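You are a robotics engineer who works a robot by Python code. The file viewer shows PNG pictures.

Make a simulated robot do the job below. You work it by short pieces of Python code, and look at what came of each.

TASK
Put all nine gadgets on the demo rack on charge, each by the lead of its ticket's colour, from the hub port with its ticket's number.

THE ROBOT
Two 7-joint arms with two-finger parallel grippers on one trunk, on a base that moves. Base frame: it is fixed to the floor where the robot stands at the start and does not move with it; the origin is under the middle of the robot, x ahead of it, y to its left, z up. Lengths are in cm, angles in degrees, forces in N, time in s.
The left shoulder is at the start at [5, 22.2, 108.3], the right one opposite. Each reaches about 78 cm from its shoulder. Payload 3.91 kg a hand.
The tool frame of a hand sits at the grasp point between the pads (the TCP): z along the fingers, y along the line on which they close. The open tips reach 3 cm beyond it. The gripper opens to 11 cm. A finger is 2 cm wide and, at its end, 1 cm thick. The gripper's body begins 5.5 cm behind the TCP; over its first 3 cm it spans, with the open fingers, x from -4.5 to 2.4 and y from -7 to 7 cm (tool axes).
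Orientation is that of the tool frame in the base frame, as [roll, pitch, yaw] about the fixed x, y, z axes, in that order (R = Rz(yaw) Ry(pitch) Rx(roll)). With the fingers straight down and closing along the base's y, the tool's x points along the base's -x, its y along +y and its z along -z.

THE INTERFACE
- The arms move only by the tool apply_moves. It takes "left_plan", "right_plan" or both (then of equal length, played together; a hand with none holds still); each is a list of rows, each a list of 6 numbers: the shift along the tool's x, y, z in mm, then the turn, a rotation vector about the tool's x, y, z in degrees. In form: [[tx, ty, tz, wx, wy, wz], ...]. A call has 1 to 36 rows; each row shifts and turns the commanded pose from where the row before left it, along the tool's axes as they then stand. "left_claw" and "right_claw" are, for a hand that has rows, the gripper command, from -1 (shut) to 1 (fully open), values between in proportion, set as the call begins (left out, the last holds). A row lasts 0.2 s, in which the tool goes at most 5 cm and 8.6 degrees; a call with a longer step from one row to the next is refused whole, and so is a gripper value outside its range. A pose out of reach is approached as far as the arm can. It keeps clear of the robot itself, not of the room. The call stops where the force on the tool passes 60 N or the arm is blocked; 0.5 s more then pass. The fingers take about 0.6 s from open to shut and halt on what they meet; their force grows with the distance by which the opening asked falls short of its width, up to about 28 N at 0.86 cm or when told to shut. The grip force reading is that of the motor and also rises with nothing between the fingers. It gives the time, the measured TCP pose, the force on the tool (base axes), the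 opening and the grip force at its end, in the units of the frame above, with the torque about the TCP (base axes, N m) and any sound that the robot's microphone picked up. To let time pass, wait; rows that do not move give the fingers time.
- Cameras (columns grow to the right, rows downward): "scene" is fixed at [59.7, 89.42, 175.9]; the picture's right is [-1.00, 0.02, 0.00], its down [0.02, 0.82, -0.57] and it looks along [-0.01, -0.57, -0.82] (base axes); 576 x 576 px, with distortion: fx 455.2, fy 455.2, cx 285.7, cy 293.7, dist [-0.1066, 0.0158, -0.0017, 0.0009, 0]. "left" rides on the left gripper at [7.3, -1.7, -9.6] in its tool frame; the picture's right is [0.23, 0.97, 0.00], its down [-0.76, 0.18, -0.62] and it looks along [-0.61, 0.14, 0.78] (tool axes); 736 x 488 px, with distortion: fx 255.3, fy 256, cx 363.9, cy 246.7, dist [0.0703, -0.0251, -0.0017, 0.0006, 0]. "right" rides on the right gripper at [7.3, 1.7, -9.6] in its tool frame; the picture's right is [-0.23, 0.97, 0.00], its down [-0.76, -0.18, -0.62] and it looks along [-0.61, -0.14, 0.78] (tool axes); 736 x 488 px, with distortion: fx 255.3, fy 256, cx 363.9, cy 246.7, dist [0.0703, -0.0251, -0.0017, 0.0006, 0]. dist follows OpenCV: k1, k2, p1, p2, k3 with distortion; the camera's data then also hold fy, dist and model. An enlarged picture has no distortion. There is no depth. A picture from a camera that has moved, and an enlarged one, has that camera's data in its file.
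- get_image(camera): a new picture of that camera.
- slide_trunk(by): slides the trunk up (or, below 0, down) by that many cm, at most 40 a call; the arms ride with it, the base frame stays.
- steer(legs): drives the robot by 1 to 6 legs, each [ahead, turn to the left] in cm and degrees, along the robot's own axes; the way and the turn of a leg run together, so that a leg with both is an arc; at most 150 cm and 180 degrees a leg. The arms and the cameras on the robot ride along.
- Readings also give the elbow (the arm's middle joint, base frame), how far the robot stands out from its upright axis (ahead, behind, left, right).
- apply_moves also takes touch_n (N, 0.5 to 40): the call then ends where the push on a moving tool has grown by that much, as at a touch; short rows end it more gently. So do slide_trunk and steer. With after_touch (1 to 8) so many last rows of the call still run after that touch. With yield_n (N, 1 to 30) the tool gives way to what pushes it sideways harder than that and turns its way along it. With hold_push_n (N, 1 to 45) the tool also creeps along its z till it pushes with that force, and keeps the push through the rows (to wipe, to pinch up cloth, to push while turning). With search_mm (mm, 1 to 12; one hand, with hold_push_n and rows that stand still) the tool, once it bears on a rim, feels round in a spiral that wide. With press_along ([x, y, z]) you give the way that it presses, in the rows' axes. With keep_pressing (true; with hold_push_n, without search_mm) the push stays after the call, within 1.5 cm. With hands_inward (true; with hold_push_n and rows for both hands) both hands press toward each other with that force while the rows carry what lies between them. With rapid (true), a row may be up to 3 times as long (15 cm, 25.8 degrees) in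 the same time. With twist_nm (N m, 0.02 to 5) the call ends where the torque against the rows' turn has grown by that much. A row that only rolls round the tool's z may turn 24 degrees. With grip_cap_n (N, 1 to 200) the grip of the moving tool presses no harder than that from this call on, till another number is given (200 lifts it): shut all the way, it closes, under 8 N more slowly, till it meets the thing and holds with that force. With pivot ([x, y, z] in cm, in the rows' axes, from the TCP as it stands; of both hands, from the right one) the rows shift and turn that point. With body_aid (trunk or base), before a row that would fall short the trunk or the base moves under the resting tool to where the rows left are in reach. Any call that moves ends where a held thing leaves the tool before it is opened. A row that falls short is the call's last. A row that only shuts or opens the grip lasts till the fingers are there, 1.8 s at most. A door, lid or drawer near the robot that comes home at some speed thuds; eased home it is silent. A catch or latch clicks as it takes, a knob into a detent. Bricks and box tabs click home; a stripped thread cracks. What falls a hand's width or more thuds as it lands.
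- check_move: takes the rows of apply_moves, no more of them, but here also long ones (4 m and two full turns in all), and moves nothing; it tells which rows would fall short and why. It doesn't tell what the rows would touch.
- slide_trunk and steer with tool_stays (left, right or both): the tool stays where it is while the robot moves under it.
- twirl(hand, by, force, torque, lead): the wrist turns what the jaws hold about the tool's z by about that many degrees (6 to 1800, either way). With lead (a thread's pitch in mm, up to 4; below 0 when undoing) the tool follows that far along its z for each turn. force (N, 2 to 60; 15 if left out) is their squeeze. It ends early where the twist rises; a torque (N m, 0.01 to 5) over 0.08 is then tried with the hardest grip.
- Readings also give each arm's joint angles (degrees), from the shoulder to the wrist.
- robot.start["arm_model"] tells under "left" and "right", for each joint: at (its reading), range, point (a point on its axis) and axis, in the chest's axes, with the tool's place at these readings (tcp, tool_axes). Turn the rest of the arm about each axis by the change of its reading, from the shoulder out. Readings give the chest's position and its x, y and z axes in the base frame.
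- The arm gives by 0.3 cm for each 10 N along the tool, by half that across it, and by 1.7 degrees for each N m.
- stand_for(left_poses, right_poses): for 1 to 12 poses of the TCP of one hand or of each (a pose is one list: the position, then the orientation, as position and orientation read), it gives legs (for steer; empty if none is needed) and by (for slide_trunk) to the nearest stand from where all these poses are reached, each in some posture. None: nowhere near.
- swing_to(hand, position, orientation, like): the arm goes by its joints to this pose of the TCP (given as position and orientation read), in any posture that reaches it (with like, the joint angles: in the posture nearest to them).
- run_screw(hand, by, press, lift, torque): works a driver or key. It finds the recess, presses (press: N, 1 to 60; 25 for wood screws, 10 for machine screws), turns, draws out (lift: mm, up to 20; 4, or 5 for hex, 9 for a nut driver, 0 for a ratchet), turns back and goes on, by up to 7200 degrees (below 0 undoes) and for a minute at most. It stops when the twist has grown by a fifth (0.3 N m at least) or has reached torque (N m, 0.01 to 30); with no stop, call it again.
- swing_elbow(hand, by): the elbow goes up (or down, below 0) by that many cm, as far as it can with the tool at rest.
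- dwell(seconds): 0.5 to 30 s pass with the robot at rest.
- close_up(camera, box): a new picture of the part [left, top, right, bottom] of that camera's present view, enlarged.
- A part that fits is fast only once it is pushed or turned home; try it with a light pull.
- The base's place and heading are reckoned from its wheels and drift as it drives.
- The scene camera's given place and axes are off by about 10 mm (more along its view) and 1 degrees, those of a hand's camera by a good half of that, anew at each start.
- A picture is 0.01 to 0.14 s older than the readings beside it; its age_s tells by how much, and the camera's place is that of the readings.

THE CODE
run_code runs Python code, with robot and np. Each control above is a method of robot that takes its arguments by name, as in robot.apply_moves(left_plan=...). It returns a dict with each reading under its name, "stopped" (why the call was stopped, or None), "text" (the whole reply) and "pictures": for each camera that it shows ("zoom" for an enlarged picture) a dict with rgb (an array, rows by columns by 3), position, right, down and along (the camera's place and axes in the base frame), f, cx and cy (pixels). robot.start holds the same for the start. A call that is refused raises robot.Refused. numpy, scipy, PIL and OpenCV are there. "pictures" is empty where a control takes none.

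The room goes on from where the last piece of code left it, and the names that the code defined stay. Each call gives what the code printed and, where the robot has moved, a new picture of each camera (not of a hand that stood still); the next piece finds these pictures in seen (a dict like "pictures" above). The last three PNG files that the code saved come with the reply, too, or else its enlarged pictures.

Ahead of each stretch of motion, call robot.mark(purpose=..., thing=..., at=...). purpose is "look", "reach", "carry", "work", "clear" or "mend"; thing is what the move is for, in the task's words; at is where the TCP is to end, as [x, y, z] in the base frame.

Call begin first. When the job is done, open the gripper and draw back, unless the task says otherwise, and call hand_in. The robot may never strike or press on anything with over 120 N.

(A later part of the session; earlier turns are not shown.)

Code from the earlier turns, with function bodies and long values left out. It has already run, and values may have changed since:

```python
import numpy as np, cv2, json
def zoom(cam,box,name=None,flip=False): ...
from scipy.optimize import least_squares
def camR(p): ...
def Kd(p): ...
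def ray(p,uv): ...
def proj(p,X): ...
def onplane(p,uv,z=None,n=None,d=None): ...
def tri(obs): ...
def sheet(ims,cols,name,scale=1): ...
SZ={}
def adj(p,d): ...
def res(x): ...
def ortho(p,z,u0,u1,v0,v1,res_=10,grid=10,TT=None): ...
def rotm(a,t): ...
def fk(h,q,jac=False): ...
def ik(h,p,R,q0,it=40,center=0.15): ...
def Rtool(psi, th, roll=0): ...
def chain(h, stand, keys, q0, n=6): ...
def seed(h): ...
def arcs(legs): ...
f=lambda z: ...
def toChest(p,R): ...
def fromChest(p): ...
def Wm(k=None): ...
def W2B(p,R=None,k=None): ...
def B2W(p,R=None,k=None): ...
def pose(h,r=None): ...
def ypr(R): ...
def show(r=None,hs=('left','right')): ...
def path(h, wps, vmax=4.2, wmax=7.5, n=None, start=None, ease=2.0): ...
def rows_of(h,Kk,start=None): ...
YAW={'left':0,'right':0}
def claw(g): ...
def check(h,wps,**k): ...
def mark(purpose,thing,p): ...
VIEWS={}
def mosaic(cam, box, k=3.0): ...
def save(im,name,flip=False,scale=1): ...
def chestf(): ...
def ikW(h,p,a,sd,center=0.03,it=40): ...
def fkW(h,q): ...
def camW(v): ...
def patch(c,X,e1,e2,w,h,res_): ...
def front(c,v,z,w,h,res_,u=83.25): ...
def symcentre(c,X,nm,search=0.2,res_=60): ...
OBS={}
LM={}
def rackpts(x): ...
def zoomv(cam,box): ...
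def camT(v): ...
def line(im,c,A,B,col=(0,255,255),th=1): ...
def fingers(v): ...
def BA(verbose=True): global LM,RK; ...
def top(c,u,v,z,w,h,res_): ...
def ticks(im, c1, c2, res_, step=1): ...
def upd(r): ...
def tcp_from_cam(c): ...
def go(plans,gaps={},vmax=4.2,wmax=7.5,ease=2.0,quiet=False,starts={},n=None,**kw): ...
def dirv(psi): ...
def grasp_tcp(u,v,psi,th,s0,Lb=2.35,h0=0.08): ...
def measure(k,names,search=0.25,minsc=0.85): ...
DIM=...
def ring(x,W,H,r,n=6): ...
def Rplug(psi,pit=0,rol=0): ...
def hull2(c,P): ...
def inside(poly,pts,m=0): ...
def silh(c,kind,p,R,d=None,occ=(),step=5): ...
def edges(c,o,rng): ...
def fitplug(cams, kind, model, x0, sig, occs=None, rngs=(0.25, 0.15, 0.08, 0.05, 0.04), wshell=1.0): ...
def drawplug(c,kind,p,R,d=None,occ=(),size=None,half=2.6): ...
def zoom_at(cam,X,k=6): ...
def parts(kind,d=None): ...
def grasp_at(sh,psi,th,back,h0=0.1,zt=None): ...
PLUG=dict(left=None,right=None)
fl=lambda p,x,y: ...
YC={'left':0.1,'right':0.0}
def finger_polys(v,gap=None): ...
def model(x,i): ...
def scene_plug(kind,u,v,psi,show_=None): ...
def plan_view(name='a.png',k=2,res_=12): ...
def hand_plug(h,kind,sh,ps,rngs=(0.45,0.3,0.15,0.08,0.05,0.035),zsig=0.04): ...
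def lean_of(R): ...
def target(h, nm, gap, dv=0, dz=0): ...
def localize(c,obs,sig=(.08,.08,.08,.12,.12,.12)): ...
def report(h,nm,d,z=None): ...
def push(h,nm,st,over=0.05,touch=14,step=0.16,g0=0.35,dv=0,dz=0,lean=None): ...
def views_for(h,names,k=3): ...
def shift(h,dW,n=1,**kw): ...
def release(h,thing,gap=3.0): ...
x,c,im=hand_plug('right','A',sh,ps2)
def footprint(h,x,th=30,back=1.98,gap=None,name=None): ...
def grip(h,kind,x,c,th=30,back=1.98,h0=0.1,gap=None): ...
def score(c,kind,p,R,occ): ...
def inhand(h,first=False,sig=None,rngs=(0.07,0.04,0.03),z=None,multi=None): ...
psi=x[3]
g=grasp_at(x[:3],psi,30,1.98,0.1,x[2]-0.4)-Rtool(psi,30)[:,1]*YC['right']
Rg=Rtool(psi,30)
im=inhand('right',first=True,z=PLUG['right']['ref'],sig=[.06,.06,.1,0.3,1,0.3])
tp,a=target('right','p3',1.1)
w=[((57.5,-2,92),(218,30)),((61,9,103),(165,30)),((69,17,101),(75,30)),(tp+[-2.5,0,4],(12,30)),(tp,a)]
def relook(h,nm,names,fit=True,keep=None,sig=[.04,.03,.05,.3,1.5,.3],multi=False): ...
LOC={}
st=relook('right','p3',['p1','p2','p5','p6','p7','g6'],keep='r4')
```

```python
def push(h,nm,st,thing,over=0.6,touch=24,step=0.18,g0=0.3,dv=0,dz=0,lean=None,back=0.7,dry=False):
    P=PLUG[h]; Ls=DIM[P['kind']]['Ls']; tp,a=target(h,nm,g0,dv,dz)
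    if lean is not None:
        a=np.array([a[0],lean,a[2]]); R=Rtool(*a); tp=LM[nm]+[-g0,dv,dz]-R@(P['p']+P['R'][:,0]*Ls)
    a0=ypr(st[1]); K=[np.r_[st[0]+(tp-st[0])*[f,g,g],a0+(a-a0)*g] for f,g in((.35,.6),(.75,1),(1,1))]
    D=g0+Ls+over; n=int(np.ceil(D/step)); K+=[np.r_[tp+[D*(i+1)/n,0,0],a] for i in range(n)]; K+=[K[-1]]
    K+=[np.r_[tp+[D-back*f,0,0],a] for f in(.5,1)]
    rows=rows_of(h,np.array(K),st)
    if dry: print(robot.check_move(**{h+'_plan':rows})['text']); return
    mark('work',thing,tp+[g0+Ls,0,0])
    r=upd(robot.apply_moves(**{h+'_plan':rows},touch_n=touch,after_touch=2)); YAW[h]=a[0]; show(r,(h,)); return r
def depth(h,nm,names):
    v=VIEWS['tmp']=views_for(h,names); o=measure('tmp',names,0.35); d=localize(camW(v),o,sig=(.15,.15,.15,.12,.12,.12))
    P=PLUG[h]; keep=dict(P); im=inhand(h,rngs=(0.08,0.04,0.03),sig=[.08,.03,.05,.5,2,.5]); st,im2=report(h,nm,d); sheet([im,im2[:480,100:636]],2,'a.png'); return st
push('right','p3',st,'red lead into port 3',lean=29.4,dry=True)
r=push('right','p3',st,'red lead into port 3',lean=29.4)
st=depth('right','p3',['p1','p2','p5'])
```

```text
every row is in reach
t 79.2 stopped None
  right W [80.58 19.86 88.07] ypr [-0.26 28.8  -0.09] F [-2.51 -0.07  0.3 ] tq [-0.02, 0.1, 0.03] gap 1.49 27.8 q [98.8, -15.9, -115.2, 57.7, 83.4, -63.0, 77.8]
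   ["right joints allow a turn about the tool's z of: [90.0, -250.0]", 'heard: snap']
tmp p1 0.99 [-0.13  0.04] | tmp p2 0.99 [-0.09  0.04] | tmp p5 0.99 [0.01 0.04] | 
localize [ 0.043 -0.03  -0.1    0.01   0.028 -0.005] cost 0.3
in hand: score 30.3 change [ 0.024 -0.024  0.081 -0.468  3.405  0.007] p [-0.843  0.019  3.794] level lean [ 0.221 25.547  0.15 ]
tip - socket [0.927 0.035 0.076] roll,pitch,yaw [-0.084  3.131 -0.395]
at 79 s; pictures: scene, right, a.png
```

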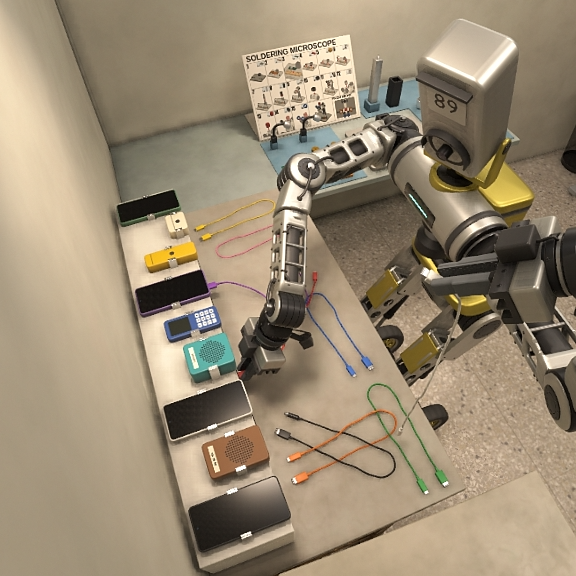

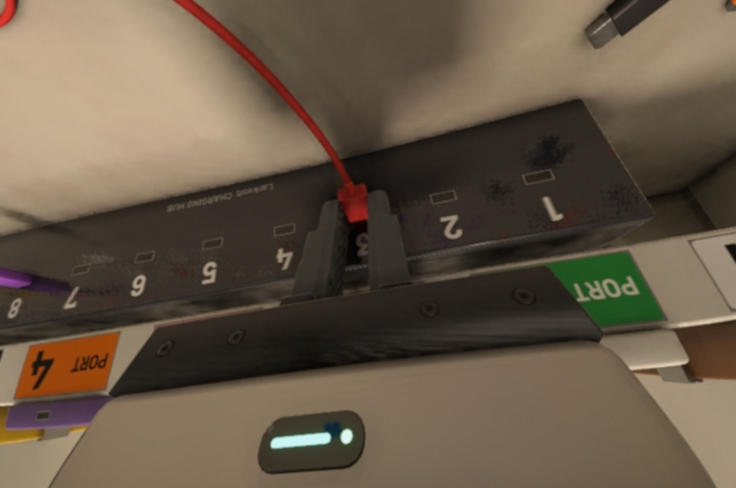

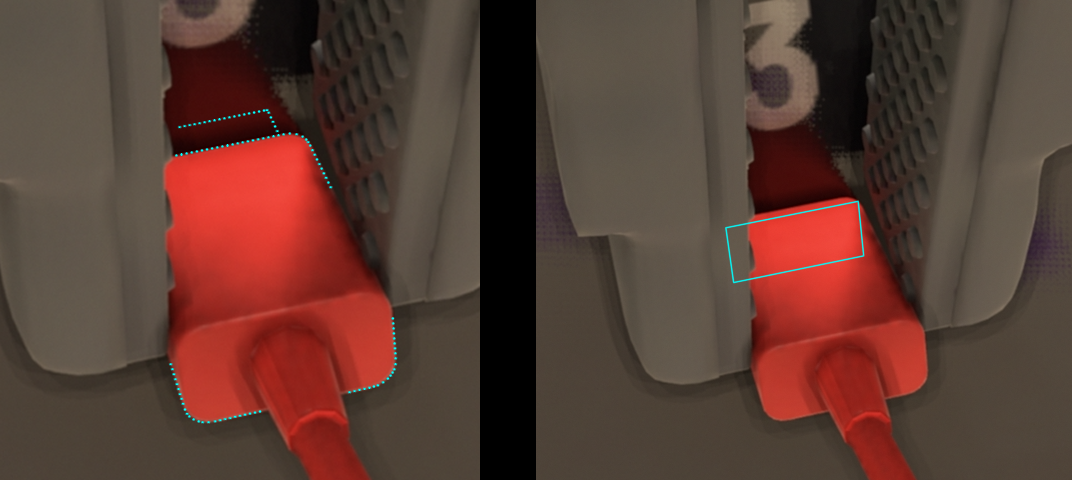

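```python
sh,ps,im0=scene_plug('A',54,25.2,93); print(sh,ps)
p0=pose('right')[0]; g=grasp_at(sh,ps,30,1.98)
wr=[(p0+[-1.2,0,2.5],(0,29)),((70,20,94),(30,30)),(g+[0,0,3.5],(ps,30))]
check('right',wr+[(g,(ps,30))])
release('right','red lead')
mark('reach','blue lead hub plug',g)
r=go({'right':wr},wmax=8.2)
x,c,im=hand_plug('right','A',sh,ps); save(im,'b.png')
v=plan_view()
```

```text
[53.87 26.42 80.48] 97.43548366273578
right 17 rows: every row is in reach
opened 2.98 79.8 [0.9, 0.5, -0.5]
t 83.2 stopped None
  right W [53.99 23.91 86.83] ypr [97.48 30.3  -0.35] F [ 0.06 -0.13 -0.1 ] tq [-0.01, -0.02, 0.0] gap 2.98 0.0 q [98.8, -0.2, -107.5, 107.8, 87.9, -40.8, 9.7]
   ["right joints allow a turn about the tool's z of: [160.0, -180.0]"]
plug [54.058 26.442 80.411 96.989 -0.021 -0.28 ]
at 83 s; pictures: scene, right, b.png, a.png
```

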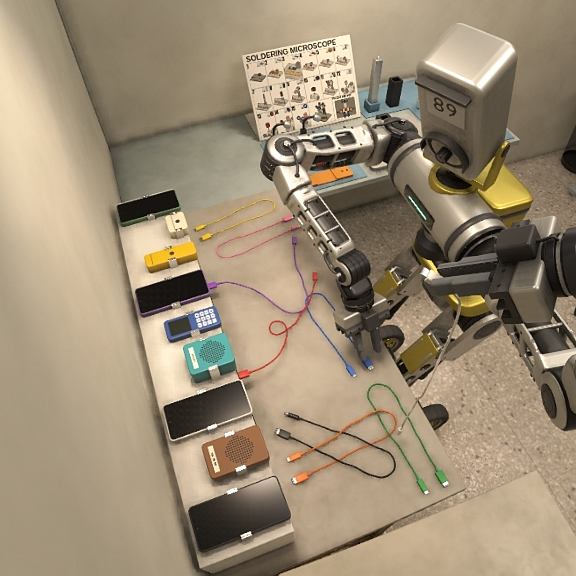

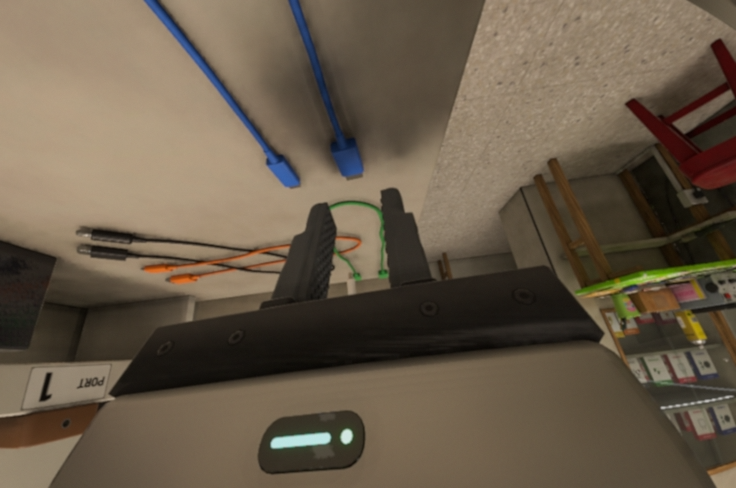

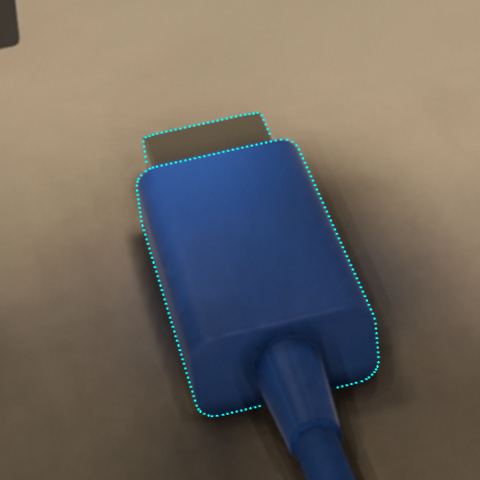

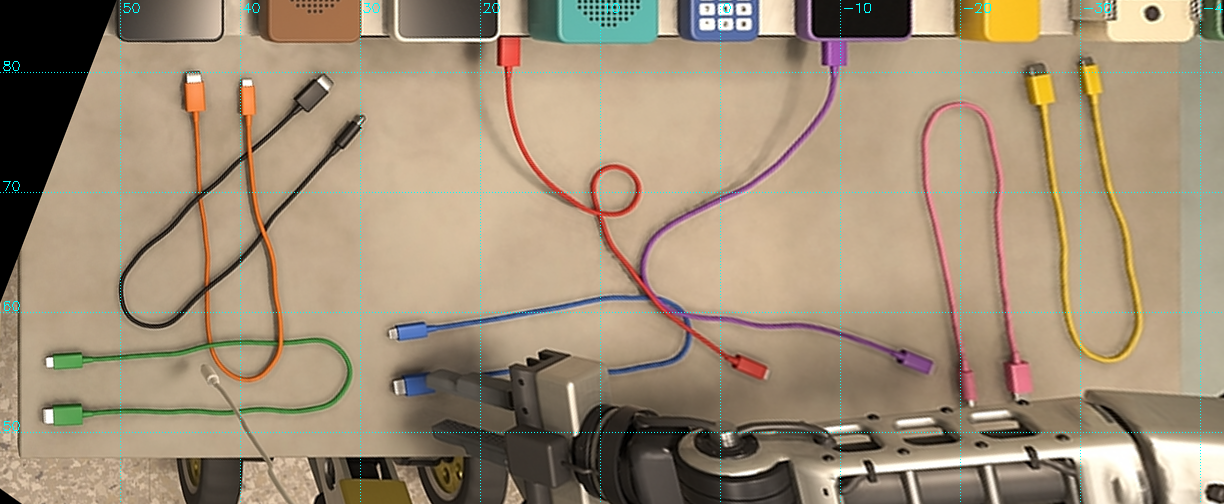

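```python
def grip(h,kind,x,c,th=30,back=1.98,h0=0.07,gap=None):
    d=DIM[kind]; zt=x[2]-d['Hb']/2; psi=x[3]+360*np.round((YAW[h]-x[3])/360); Rg=Rtool(psi,th)
    g=grasp_at(x[:3],psi,th,back,h0,zt)-Rg[:,1]*YC[h]
    r=go({h:[(g,(psi,th))]},{h:gap} if gap else {},starts={h:tcp_from_cam(c)},vmax=1.6,ease=1.3,quiet=True)
    F=np.array(r[h+'_ft_force']); print('force at table',F,r['stopped'])
    if np.linalg.norm(F)>6 or r['stopped']: print('NOT SHUT'); return None
    pe=Rg.T@(x[:3]-g); PLUG[h]=dict(kind=kind,p=pe.copy(),R=Rg.T@Rplug(psi,x[4],x[5]),th=th)
    inhand(h,first=True,sig=[.1,.15,.12,1,.5,.5],rngs=(0.15,0.08,0.04,0.03))
    e=PLUG[h]['p']-pe; eW=Rg@e; print('residual W',eW)
    if np.abs(eW).max()>0.45: print('NOT SHUT'); return drawplug(camT(PLUG[h]['ref']),kind,PLUG[h]['p'],PLUG[h]['R'],size=480)
    if np.linalg.norm(eW)>0.09 and (eW[2]<-0.06 or abs(eW@dirv(psi))>0.1):
        r=upd(robot.apply_moves(**{h+'_plan':[[float(a) for a in e*10]+[0,0,0]]})); PLUG[h]['p']=pe.copy()
    r=upd(robot.apply_moves(**{h+'_plan':[[0]*6]*2,h+'_claw':-1})); show(r,(h,))
    PLUG[h]['p'][1]=YC[h]; PLUG[h]['R']=Rg.T@Rplug(psi,x[4],0)
    return inhand(h,first=True,sig=[.05,.05,.08,0.3,1,0.3])
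im=grip('right','A',x,c); save(im,'a.png')
z=zoom('scene',[280,280,330,330],'b.png')
```

```text
force at table [ 0.  -0.9 -0.4] None
in hand: score 30.5 change [ 0.094  0.034 -0.063  0.247  0.387  0.027] p [-0.93   0.063  3.756] level lean [-0.249 29.634  0.252]
residual W [-0.04  0.09 -0.06]
t 85.8 stopped None
  right W [54.2  23.83 83.22] ypr [96.79 29.7   0.  ] F [ 0.72 -0.07  0.6 ] tq [-0.04, 0.01, -0.01] gap 1.51 27.5 q [94.7, -1.7, -111.2, 105.4, 83.0, -38.8, 11.2]
   ["right joints allow a turn about the tool's z of: [190.0, -180.0]"]
in hand: score 28.8 change [-0.024 -0.006  0.058 -0.166  0.181 -0.   ] p [-0.888  0.024  3.592] level lean [ 0.166 29.84   0.001]
at 86 s; pictures: scene, right, a.png, b.png
```

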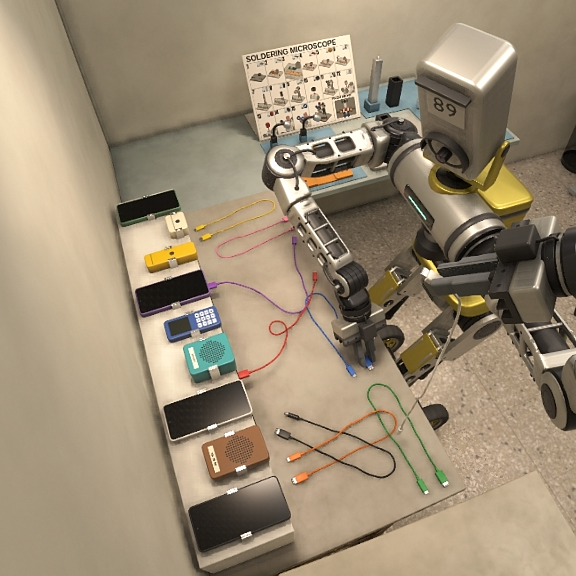

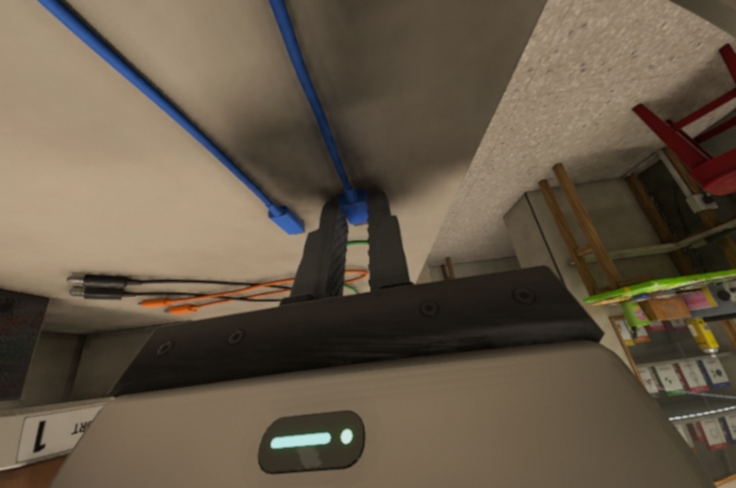

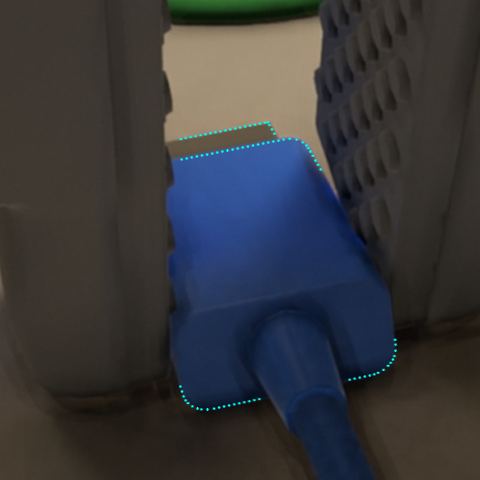

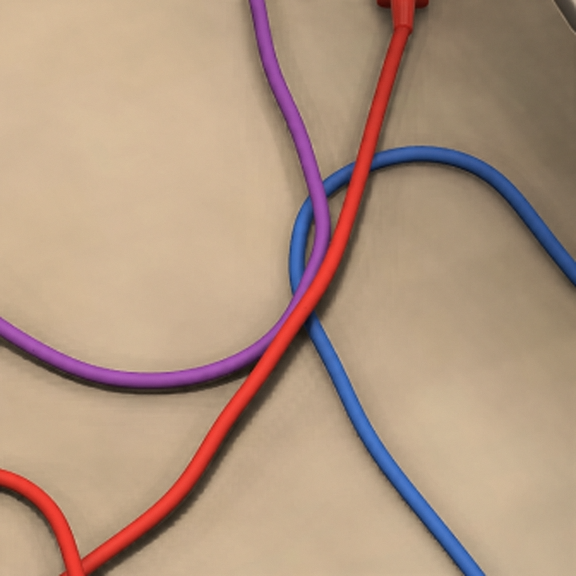

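```python
tp,a=target('right','p6',1.1)
w=[((55,29.5,88),(97,30)),((59,27,101),(85,30)),((69,12,101),(35,30)),(tp+[-2.5,0.5,4],(6,30)),(tp,a)]
check('right',w)
mark('carry','blue lead hub plug',tp)
r=go({'right':w},vmax=3.6,wmax=8.2)
st=relook('right','p6',['p2','p4','p9','g7'],keep='r5')
z=zoom('scene',[190,210,400,420],'b.png')
```

```text
right 20 rows: every row is in reach
t 90.3 stopped None
  right W [78.99  4.59 87.46] ypr [ 0.58 29.7   0.35] F [ 0.76  0.02 -0.6 ] tq [0.01, 0.0, 0.0] gap 1.51 27.8 q [108.6, 12.2, -122.1, 93.0, 75.2, -55.5, 86.5]
   ["right joints allow a turn about the tool's z of: [90.0, -260.0]"]
r5 p2 0.97 [-0.23 -0.09] | r5 p4 0.99 [-0.21 -0.07] | r5 p9 0.99 [-0.08 -0.01] | r5 g7 0.00 [0. 0.] | 
localize [ 0.172  0.014 -0.113 -0.01  -0.016  0.117] cost 3.3
in hand: score 30.3 change [-0.004  0.002  0.     0.087  0.284 -0.059] p [-0.885  0.026  3.59 ] level lean [ 0.078 29.556  0.061]
tip - socket [-0.839  0.329 -0.234] roll,pitch,yaw [0.331 0.13  0.34 ]
at 90 s; pictures: scene, right, a.png, b.png
```

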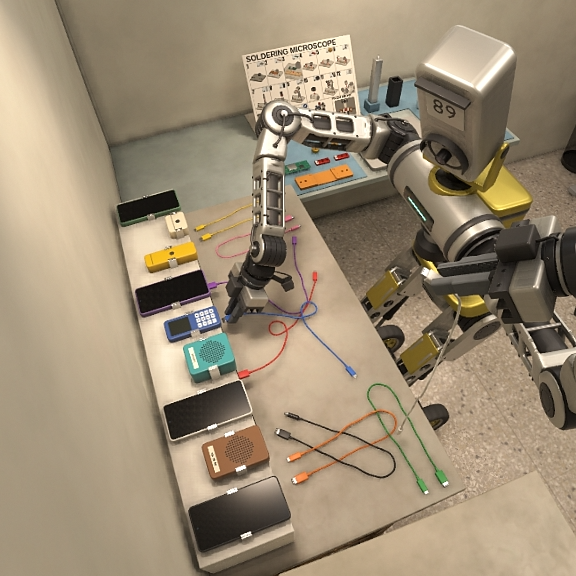

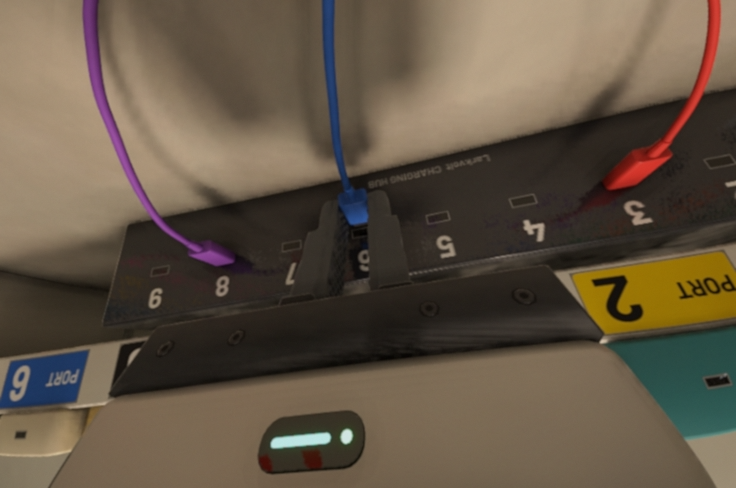

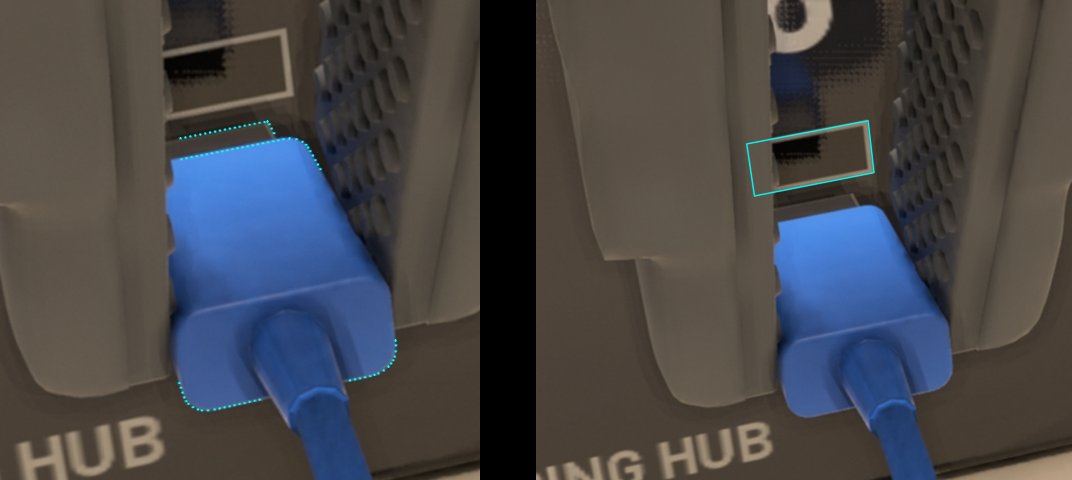

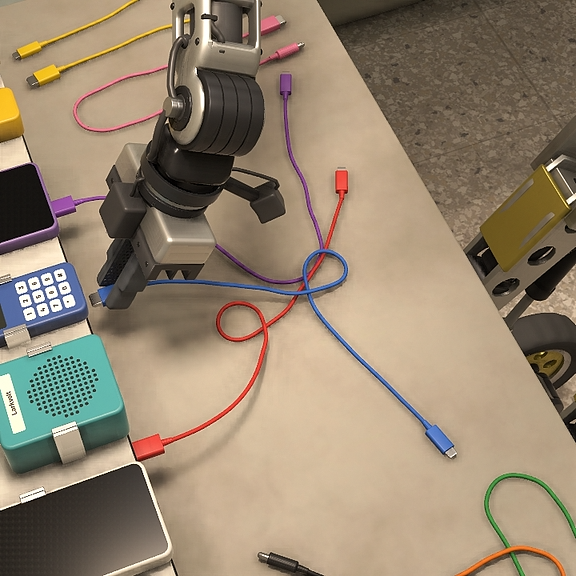

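```python
def localize(c,obs,sig=(.15,.15,.15,.12,.12,.12)):
    ns=list(obs); X=np.array([LM[n] for n in ns]); U=np.array([obs[n] for n in ns]); c0={a:b for a,b in c.items() if a not in('rgb','_f')}
    dist=np.linalg.norm(X-c['position'],axis=1)[:,None]
    f=lambda d:np.r_[((proj(adj(c0,d),X)-U)/c['f']*dist/(0.004+0.0001*dist)).ravel(),d/np.array(sig)]
    s_=least_squares(f,np.zeros(6),loss='soft_l1',f_scale=2)
    with np.printoptions(precision=3): print('localize',s_.x,'cost %.1f'%s_.cost)
    return s_.x
OBS['r5']=measure('r5',['p2','p4','p5','p7','p9','g4','g8'],0.4)
d=localize(camW(VIEWS['r5']),OBS['r5']); st,_=report('right','p6',d)
r=push('right','p6',st,'blue lead into port 6',lean=29.8)
st=depth('right','p6',['p4','p5','p7','p9'])
```

```text
r5 p2 0.97 [-0.23 -0.09] | r5 p4 0.99 [-0.21 -0.07] | r5 p5 0.99 [-0.19 -0.06] | r5 p7 0.98 [-0.14 -0.04] | r5 p9 0.99 [-0.08 -0.01] | r5 g4 0.92 [-0.19 -0.12] | r5 g8 0.00 [0. 0.] | 
localize [ 0.172  0.036 -0.111  0.057 -0.022  0.11 ] cost 2.0
tip - socket [-0.839  0.327 -0.232] roll,pitch,yaw [0.335 0.062 0.345]
t 94.3 stopped None
  right W [80.68  4.21 87.71] ypr [ 0.34 29.9   0.09] F [ 2.79  4.27 -0.6 ] tq [0.1, -0.02, 0.06] gap 1.51 27.6 q [107.5, 12.0, -121.3, 89.0, 76.3, -55.4, 82.5]
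   ["right joints allow a turn about the tool's z of: [90.0, -250.0]", 'heard: snap']
tmp p4 0.99 [-0.07 -0.03] | tmp p5 0.99 [-0.03 -0.03] | tmp p7 0.99 [ 0.06 -0.02] | tmp p9 0.99 [ 0.19 -0.  ] | 
localize [ 0.028  0.033 -0.147 -0.018 -0.12   0.046] cost 2.0
in hand: score 29.5 change [0.025 0.001 0.005 0.129 0.707 0.032] p [-0.909  0.027  3.598] level lean [-0.052 28.849  0.028]
tip - socket [0.93  0.029 0.049] roll,pitch,yaw [0.115 0.9   0.358]
at 94 s; pictures: scene, right, a.png
```

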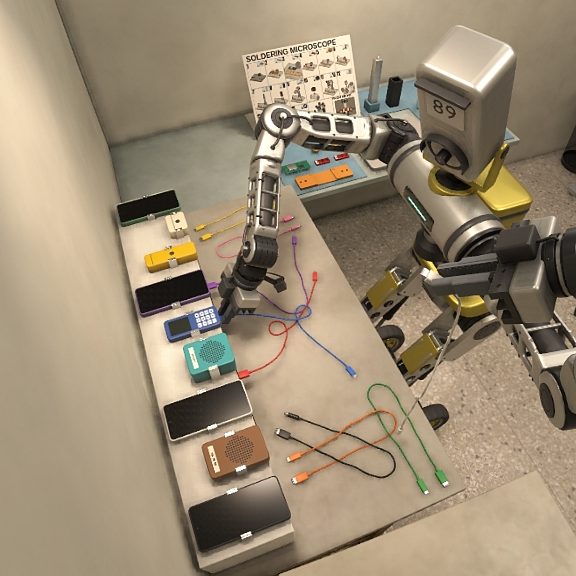

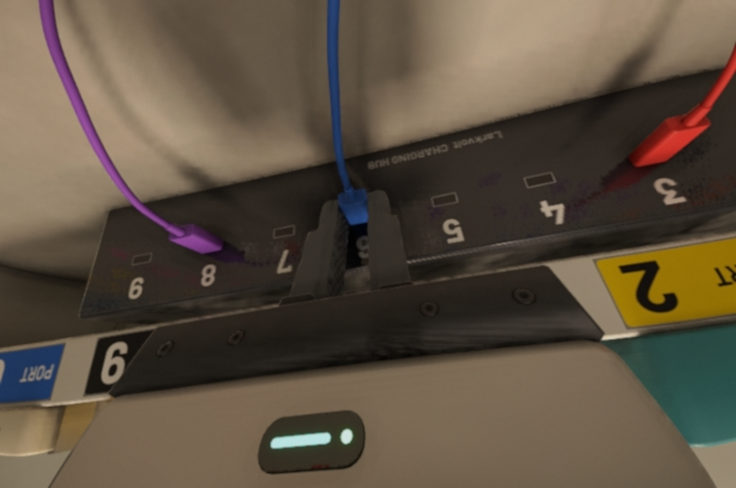

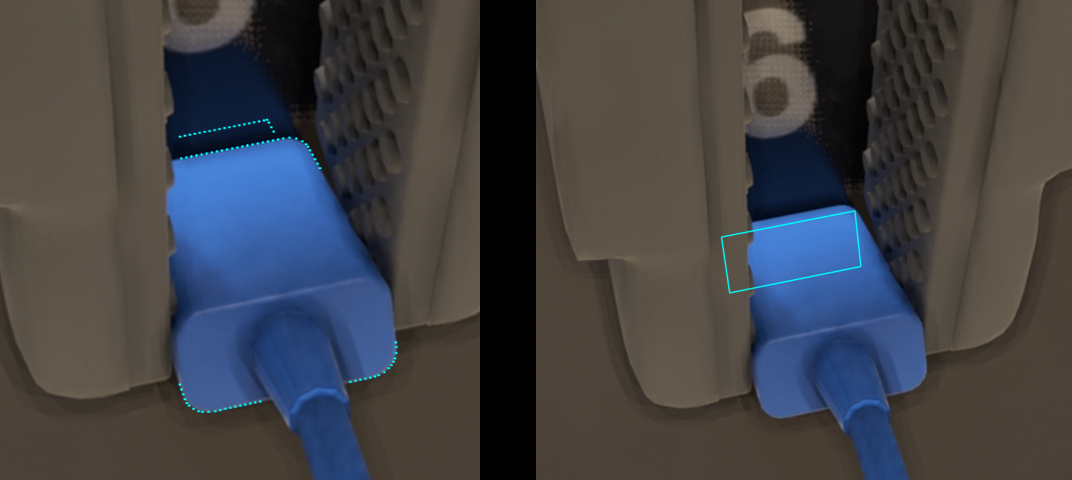

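```python
sh,ps,im0=scene_plug('C',58.4,26.1,97); print(sh,ps)
p0=pose('right')[0]; g=grasp_at(sh,ps,15,2.15)
wr=[(p0+[-1.2,0,2.5],(0,29)),((70,13,94),(35,24)),(g+[0,0,3.2],(ps,15))]
check('right',wr+[(g,(ps,15))])
release('right','blue lead',2.7)
mark('reach','blue lead small plug',g)
r=go({'right':wr},wmax=8.2)
zc=zoom_at('right',sh-dirv(ps)*0.8); cams=[camW(zc)]
def model(x,i):
    d=dict(DIM['C']); d.update(Lb=x[3],Wb=x[4],Hb=x[5],Ls=x[6],Ws=x[7],r=x[8]); return np.array([x[0],x[1],80.02+x[5]/2]),Rplug(x[2]),d
x=fitplug(cams,'C',model,[sh[0]+.15,sh[1],ps,2.25,1.15,.65,.7,.83,.17],np.array([1,1,8,.1,.1,.08,.1,.05,.05]),rngs=(0.35,0.2,0.1,0.06,0.04,0.03))
with np.printoptions(precision=3): print(x)
sheet([drawplug(cams[0],'C',*model(x,0),size=560,half=2.0),cv2.resize(im0,(560,560))],2,'a.png')
```

```text
[58.18 26.94 80.41] 104.48350679823521
right 18 rows: every row is in reach
opened 2.68 96.1 [0.0, 0.4, 0.7]
t 99.8 stopped None
  right W [58.45 24.83 86.52] ypr [104.63  15.2   -0.19] F [-0.32  0.56  0.3 ] tq [0.03, 0.0, -0.01] gap 2.68 0.1 q [97.7, -8.9, -103.6, 88.8, 101.1, -60.7, -12.0]
   ["right joints allow a turn about the tool's z of: [200.0, -160.0]"]
[ 58.224  27.009 104.372   2.334   1.178   0.717   0.646   0.827   0.198]
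at 100 s; pictures: scene, right, a.png
```

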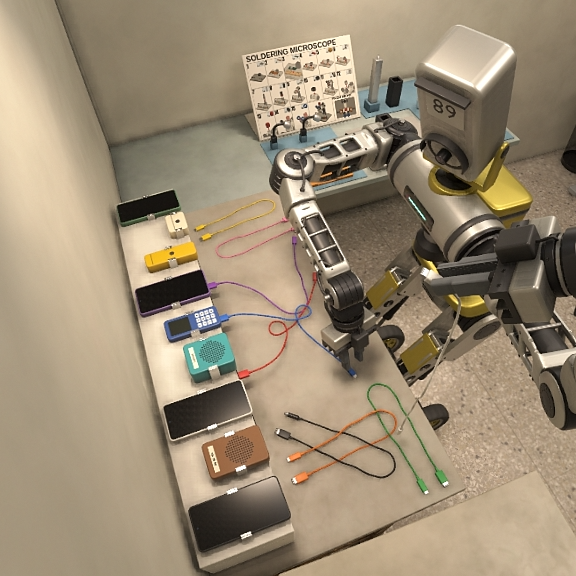

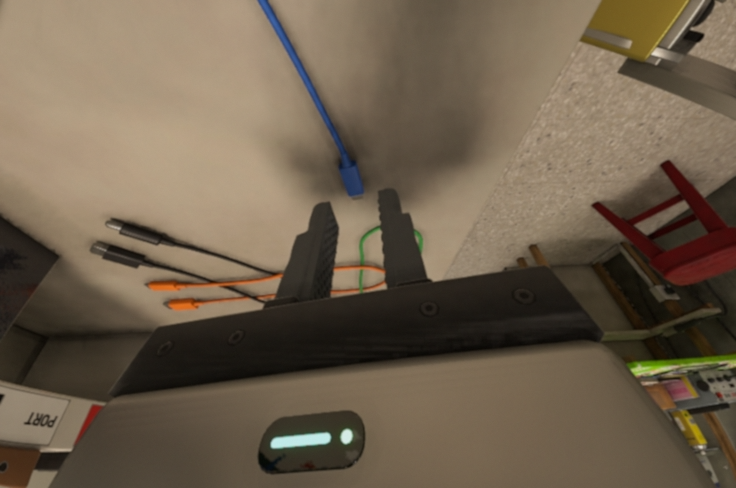

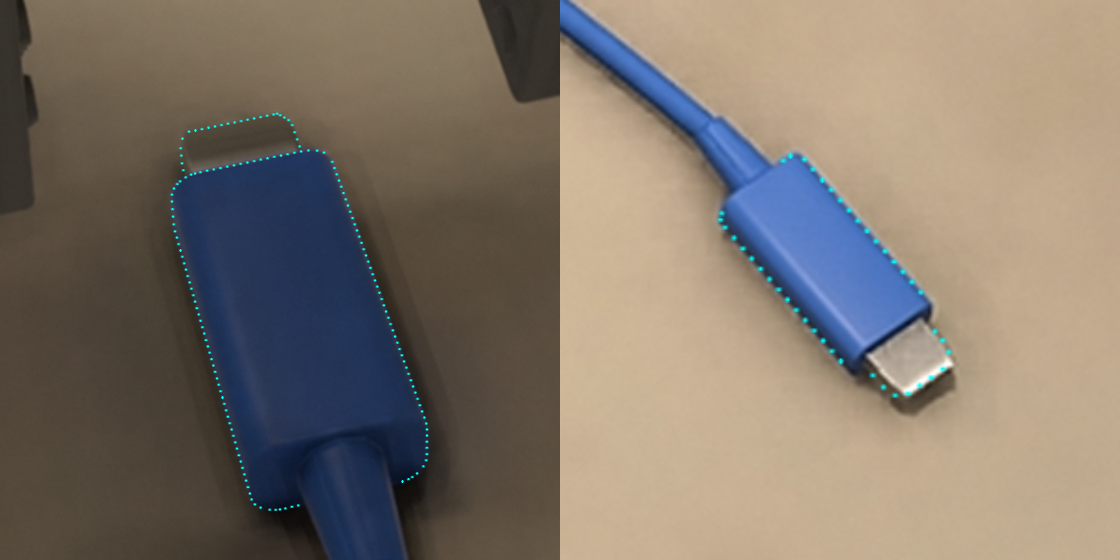

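```python
zs=zoom_at('scene',sh); cams=[camW(zc),camW(zs),camW(SZ['green']|dict(cam='scene')),camW(SZ['org']|dict(cam='scene'))]
x1,p1,_=None,None,None
def model(x,i):
    d=dict(DIM['C']); d.update(Lb=x[0],Wb=x[1],Hb=x[2],Ls=x[3],Ws=x[4],r=x[5],Hs=x[6],c=x[7],cl=x[8]); q=x[9+3*i:12+3*i]
    return np.array([q[0],q[1],(80.02 if i==0 else 80.08)+x[2]/2]),Rplug(q[2]),d
x0=[2.38,1.19,.68,.66,.83,.19,.26,.07,.15, 58.22,27.02,104.4, 58.18,27.0,104.5, 55.95,55.5,90, 78.8,39.4,0]
x=fitplug(cams,'C',model,x0,np.array([.1,.1,.08,.1,.05,.05,.05,.04,.06]+[1,1,8]*4),rngs=(0.25,0.15,0.1,0.06,0.05))
with np.printoptions(precision=3): print(x)
sheet([drawplug(c_,'C',*model(x,i),size=400,half=2.0) for i,c_ in enumerate(cams)],4,'a.png')
```

```text
[  2.37    1.186   0.678   0.643   0.758   0.201   0.243   0.067   0.167  58.22   27.045 104.293  58.152  27.026 105.133  55.864  55.586  93.671  78.815
  39.459   2.196]
at 100 s; pictures: a.png
```

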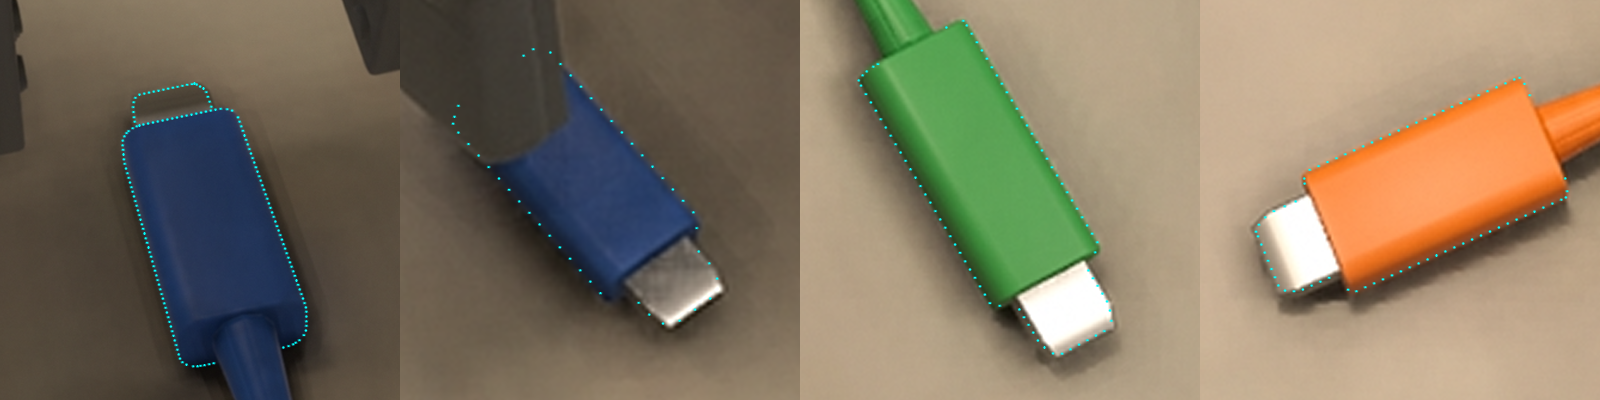

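```python
DIM['C'].update(Lb=2.4,Wb=1.2,Hb=0.69,Ls=0.67,Ws=0.83,Hs=0.25,r=0.2,c=0.075,cl=0.16)
x,c,im=hand_plug('right','C',np.array([58.22,27.04,80.4]),104.3,rngs=(0.1,0.06,0.04,0.03),zsig=0.08)
im2=grip('right','C',x,c,th=15,back=2.22,h0=0.06); sheet([im,im2],2,'a.png')
```

```text
plug [ 58.221  27.157  80.232 104.096  -0.58   -0.31 ]
force at table [ 0.1 -0.1 -1.1] None
in hand: score 28.5 change [ 0.019  0.117 -0.048  0.113  0.137  0.044] p [-1.224  0.146  3.301] level lean [-0.114 15.443  0.266]
residual W [-0.12 -0.01 -0.05]
t 101.7 stopped None
  right W [58.89 25.26 83.25] ypr [104.11  14.7    0.1 ] F [-0.28 -0.43  1.2 ] tq [0.0, 0.0, -0.04] gap 1.11 28.1 q [93.7, -10.6, -106.4, 85.7, 98.6, -58.9, -12.5]
   ["right joints allow a turn about the tool's z of: [200.0, -160.0]"]
in hand: score 28.1 change [-0.04   0.009  0.109  0.022  0.532  0.003] p [-1.215  0.039  3.186] level lean [-0.022 15.048 -0.004]
at 102 s; pictures: scene, right, a.png
```

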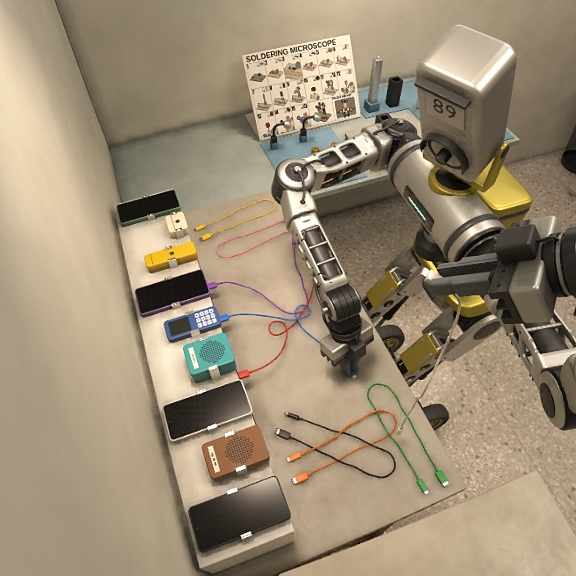

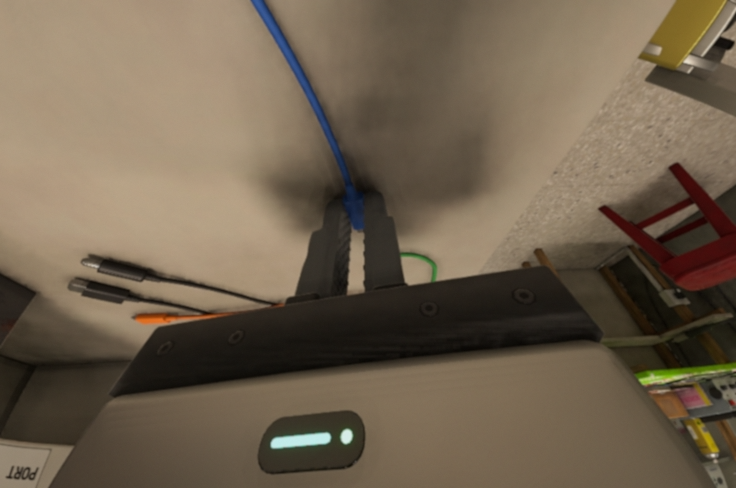

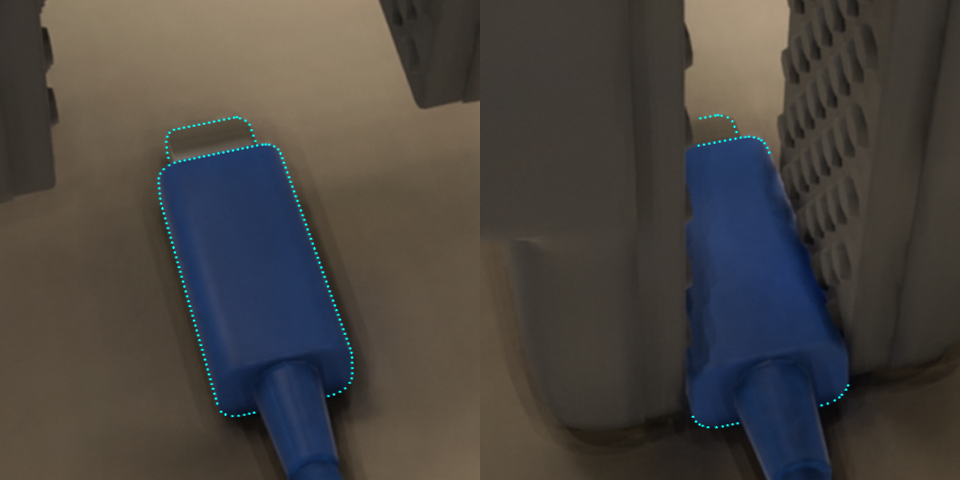

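```python
tp,a=target('right','g8',0.9)
w=[((58,20,93),(95,15)),((59,2,101),(60,15)),((68,-16,102),(20,15)),(tp+[-2,0,0.8],(3,15)),(tp,a)]
check('right',w)
mark('carry','blue lead small plug',tp)
r=go({'right':w},vmax=3.8,wmax=8.2,ease=2.5)
z=zoom('scene',[150,180,400,430],'b.png')
```

```text
right 19 rows: every row is in reach
t 106.1 stopped None
  right W [ 79.82 -19.89  97.35] ypr [-0.01 14.9  -0.  ] F [-0.26 -0.65  0.4 ] tq [0.04, -0.01, -0.02] gap 1.11 28.1 q [113.9, 46.5, -111.5, 86.1, 97.8, -75.3, 35.5]
   ["right joints allow a turn about the tool's z of: [140.0, -200.0]"]
at 106 s; pictures: scene, right, b.png
```

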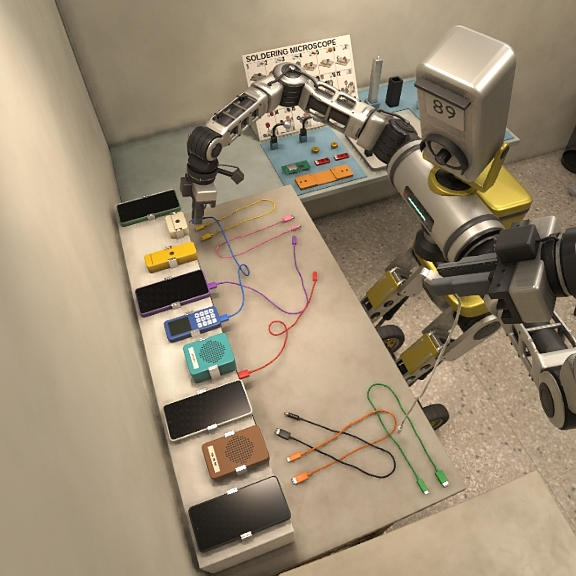

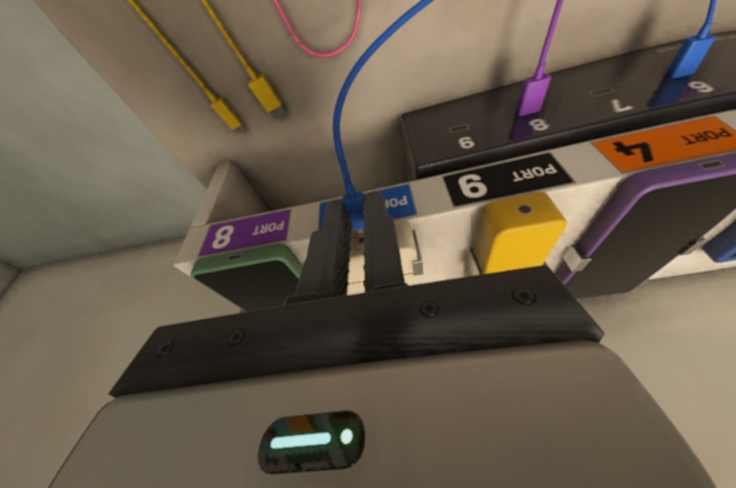

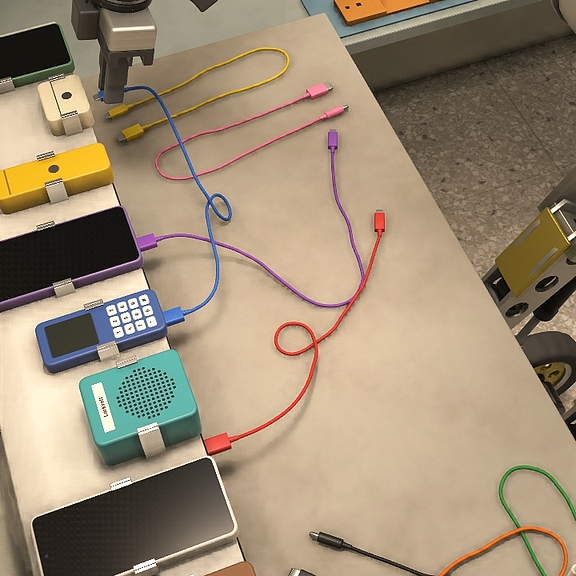

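```python
st=relook('right','g8',['g6','g7','g9','p7','p9'],keep='r6',sig=[.04,.03,.05,.3,1.0,.3])
zs=zoom_at('scene',LM['g8']+[-1,0,0],8); cs=camW(zs)
P=PLUG['right']; tp,tR=st; pw=tp+tR@P['p']; Rw=tR@P['R']
im=zs['rgb'].copy()
for q in silh(cs,'C',pw,Rw,step=3)[:,4:6]: cv2.circle(im,(int(q[0]*8),int(q[1]*8)),5,(0,255,255),-1,cv2.LINE_AA,3)
for dz in(-1.2,1.2): line(im,cs,LM['g8']+[0,-2,dz],LM['g8']+[0,2,dz],(255,0,0))
sheet([zs['rgb'],im],2,'b.png')
```

```text
r6 g6 0.99 [0.13 0.03] | r6 g7 0.99 [0.1  0.03] | r6 g9 1.00 [0.04 0.02] | r6 p7 0.99 [0.14 0.01] | r6 p9 0.99 [0.1  0.03] | 
localize [-0.053 -0.006  0.073  0.016 -0.052 -0.025] cost 3.4
in hand: score 33.6 change [ 0.008 -0.001  0.003  0.011  0.303 -0.014] p [-1.223  0.037  3.185] level lean [-0.033 14.745  0.01 ]
tip - socket [-0.688  0.041 -0.089] roll,pitch,yaw [0.035 0.224 0.006]
at 106 s; pictures: a.png, b.png
```

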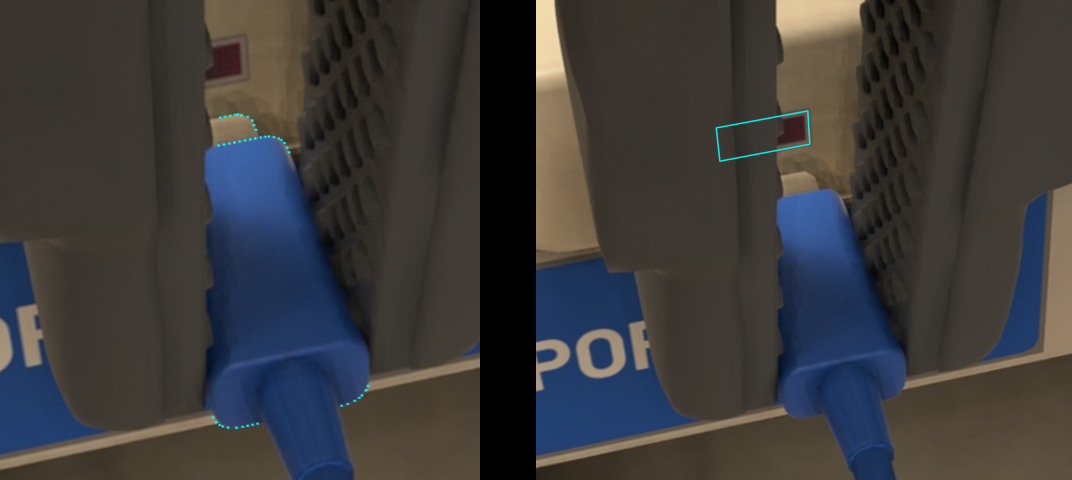

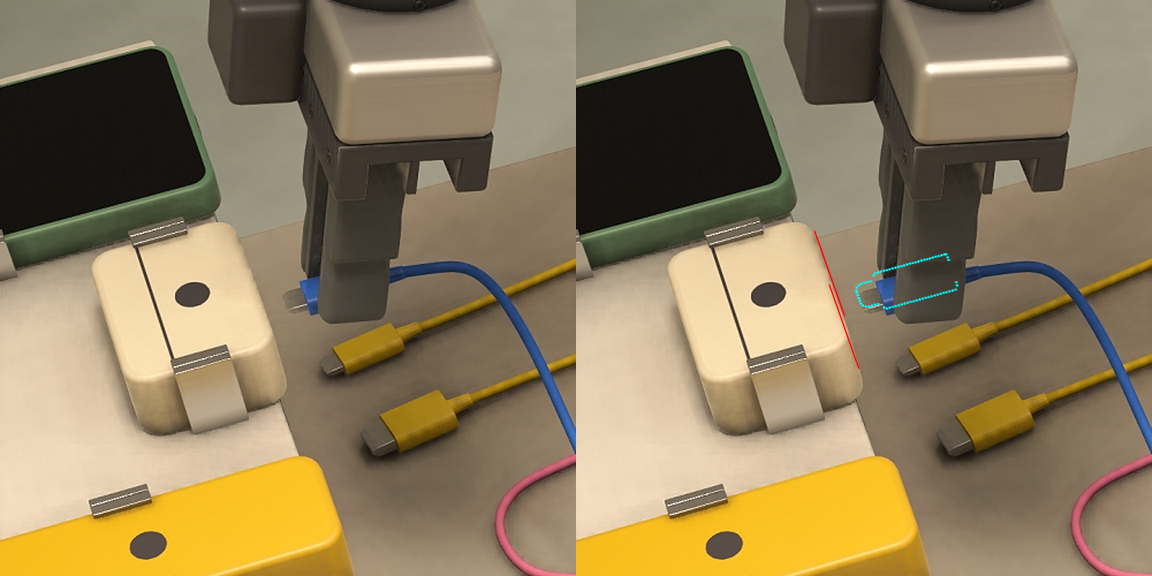

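```python
def push2(h,nm,st,thing,D,touch=12,step=0.15,g0=0.25,dv=0,dz=0):
    P=PLUG[h]; tp,a=target(h,nm,g0,dv,dz); a0=ypr(st[1]); K=[np.r_[st[0]+(tp-st[0])*[f,g,g],a0+(a-a0)*g] for f,g in((.35,.6),(.75,1),(1,1))]
    n=int(np.ceil((g0+D)/step)); K+=[np.r_[tp+[(g0+D)*(i+1)/n,0,0],a] for i in range(n)]
    mark('work',thing,tp+[g0+DIM[P['kind']]['Ls'],0,0])
    r=upd(robot.apply_moves(**{h+'_plan':rows_of(h,np.array(K),st)},touch_n=touch)); YAW[h]=a[0]; show(r,(h,)); return r
r=push2('right','g8',st,'blue lead into the cream case',0.45,dv=0.02)
st=depth('right','g8',['g7','g9','p9'])
```

```text
t 108.1 stopped None
  right W [ 80.61 -19.86  97.53] ypr [ 0.09 14.7  -0.  ] F [-4.09  0.02  0.8 ] tq [-0.07, 0.12, -0.05] gap 1.11 27.9 q [113.2, 45.1, -111.0, 83.1, 98.4, -75.6, 33.9]
   ["right joints allow a turn about the tool's z of: [140.0, -200.0]"]
tmp g7 0.99 [0.02 0.03] | tmp g9 1.00 [-0.09  0.03] | tmp p9 0.99 [-0.    0.02] | 
localize [ 0.031 -0.005  0.104  0.115 -0.001 -0.004] cost 0.8
in hand: score 26.5 change [-0.011 -0.001  0.005  0.019  0.059 -0.053] p [-1.214  0.036  3.177] level lean [-0.052 14.686  0.063]
tip - socket [ 0.091 -0.014  0.025] roll,pitch,yaw [-0.049  0.006  0.067]
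at 108 s; pictures: scene, right, a.png
```

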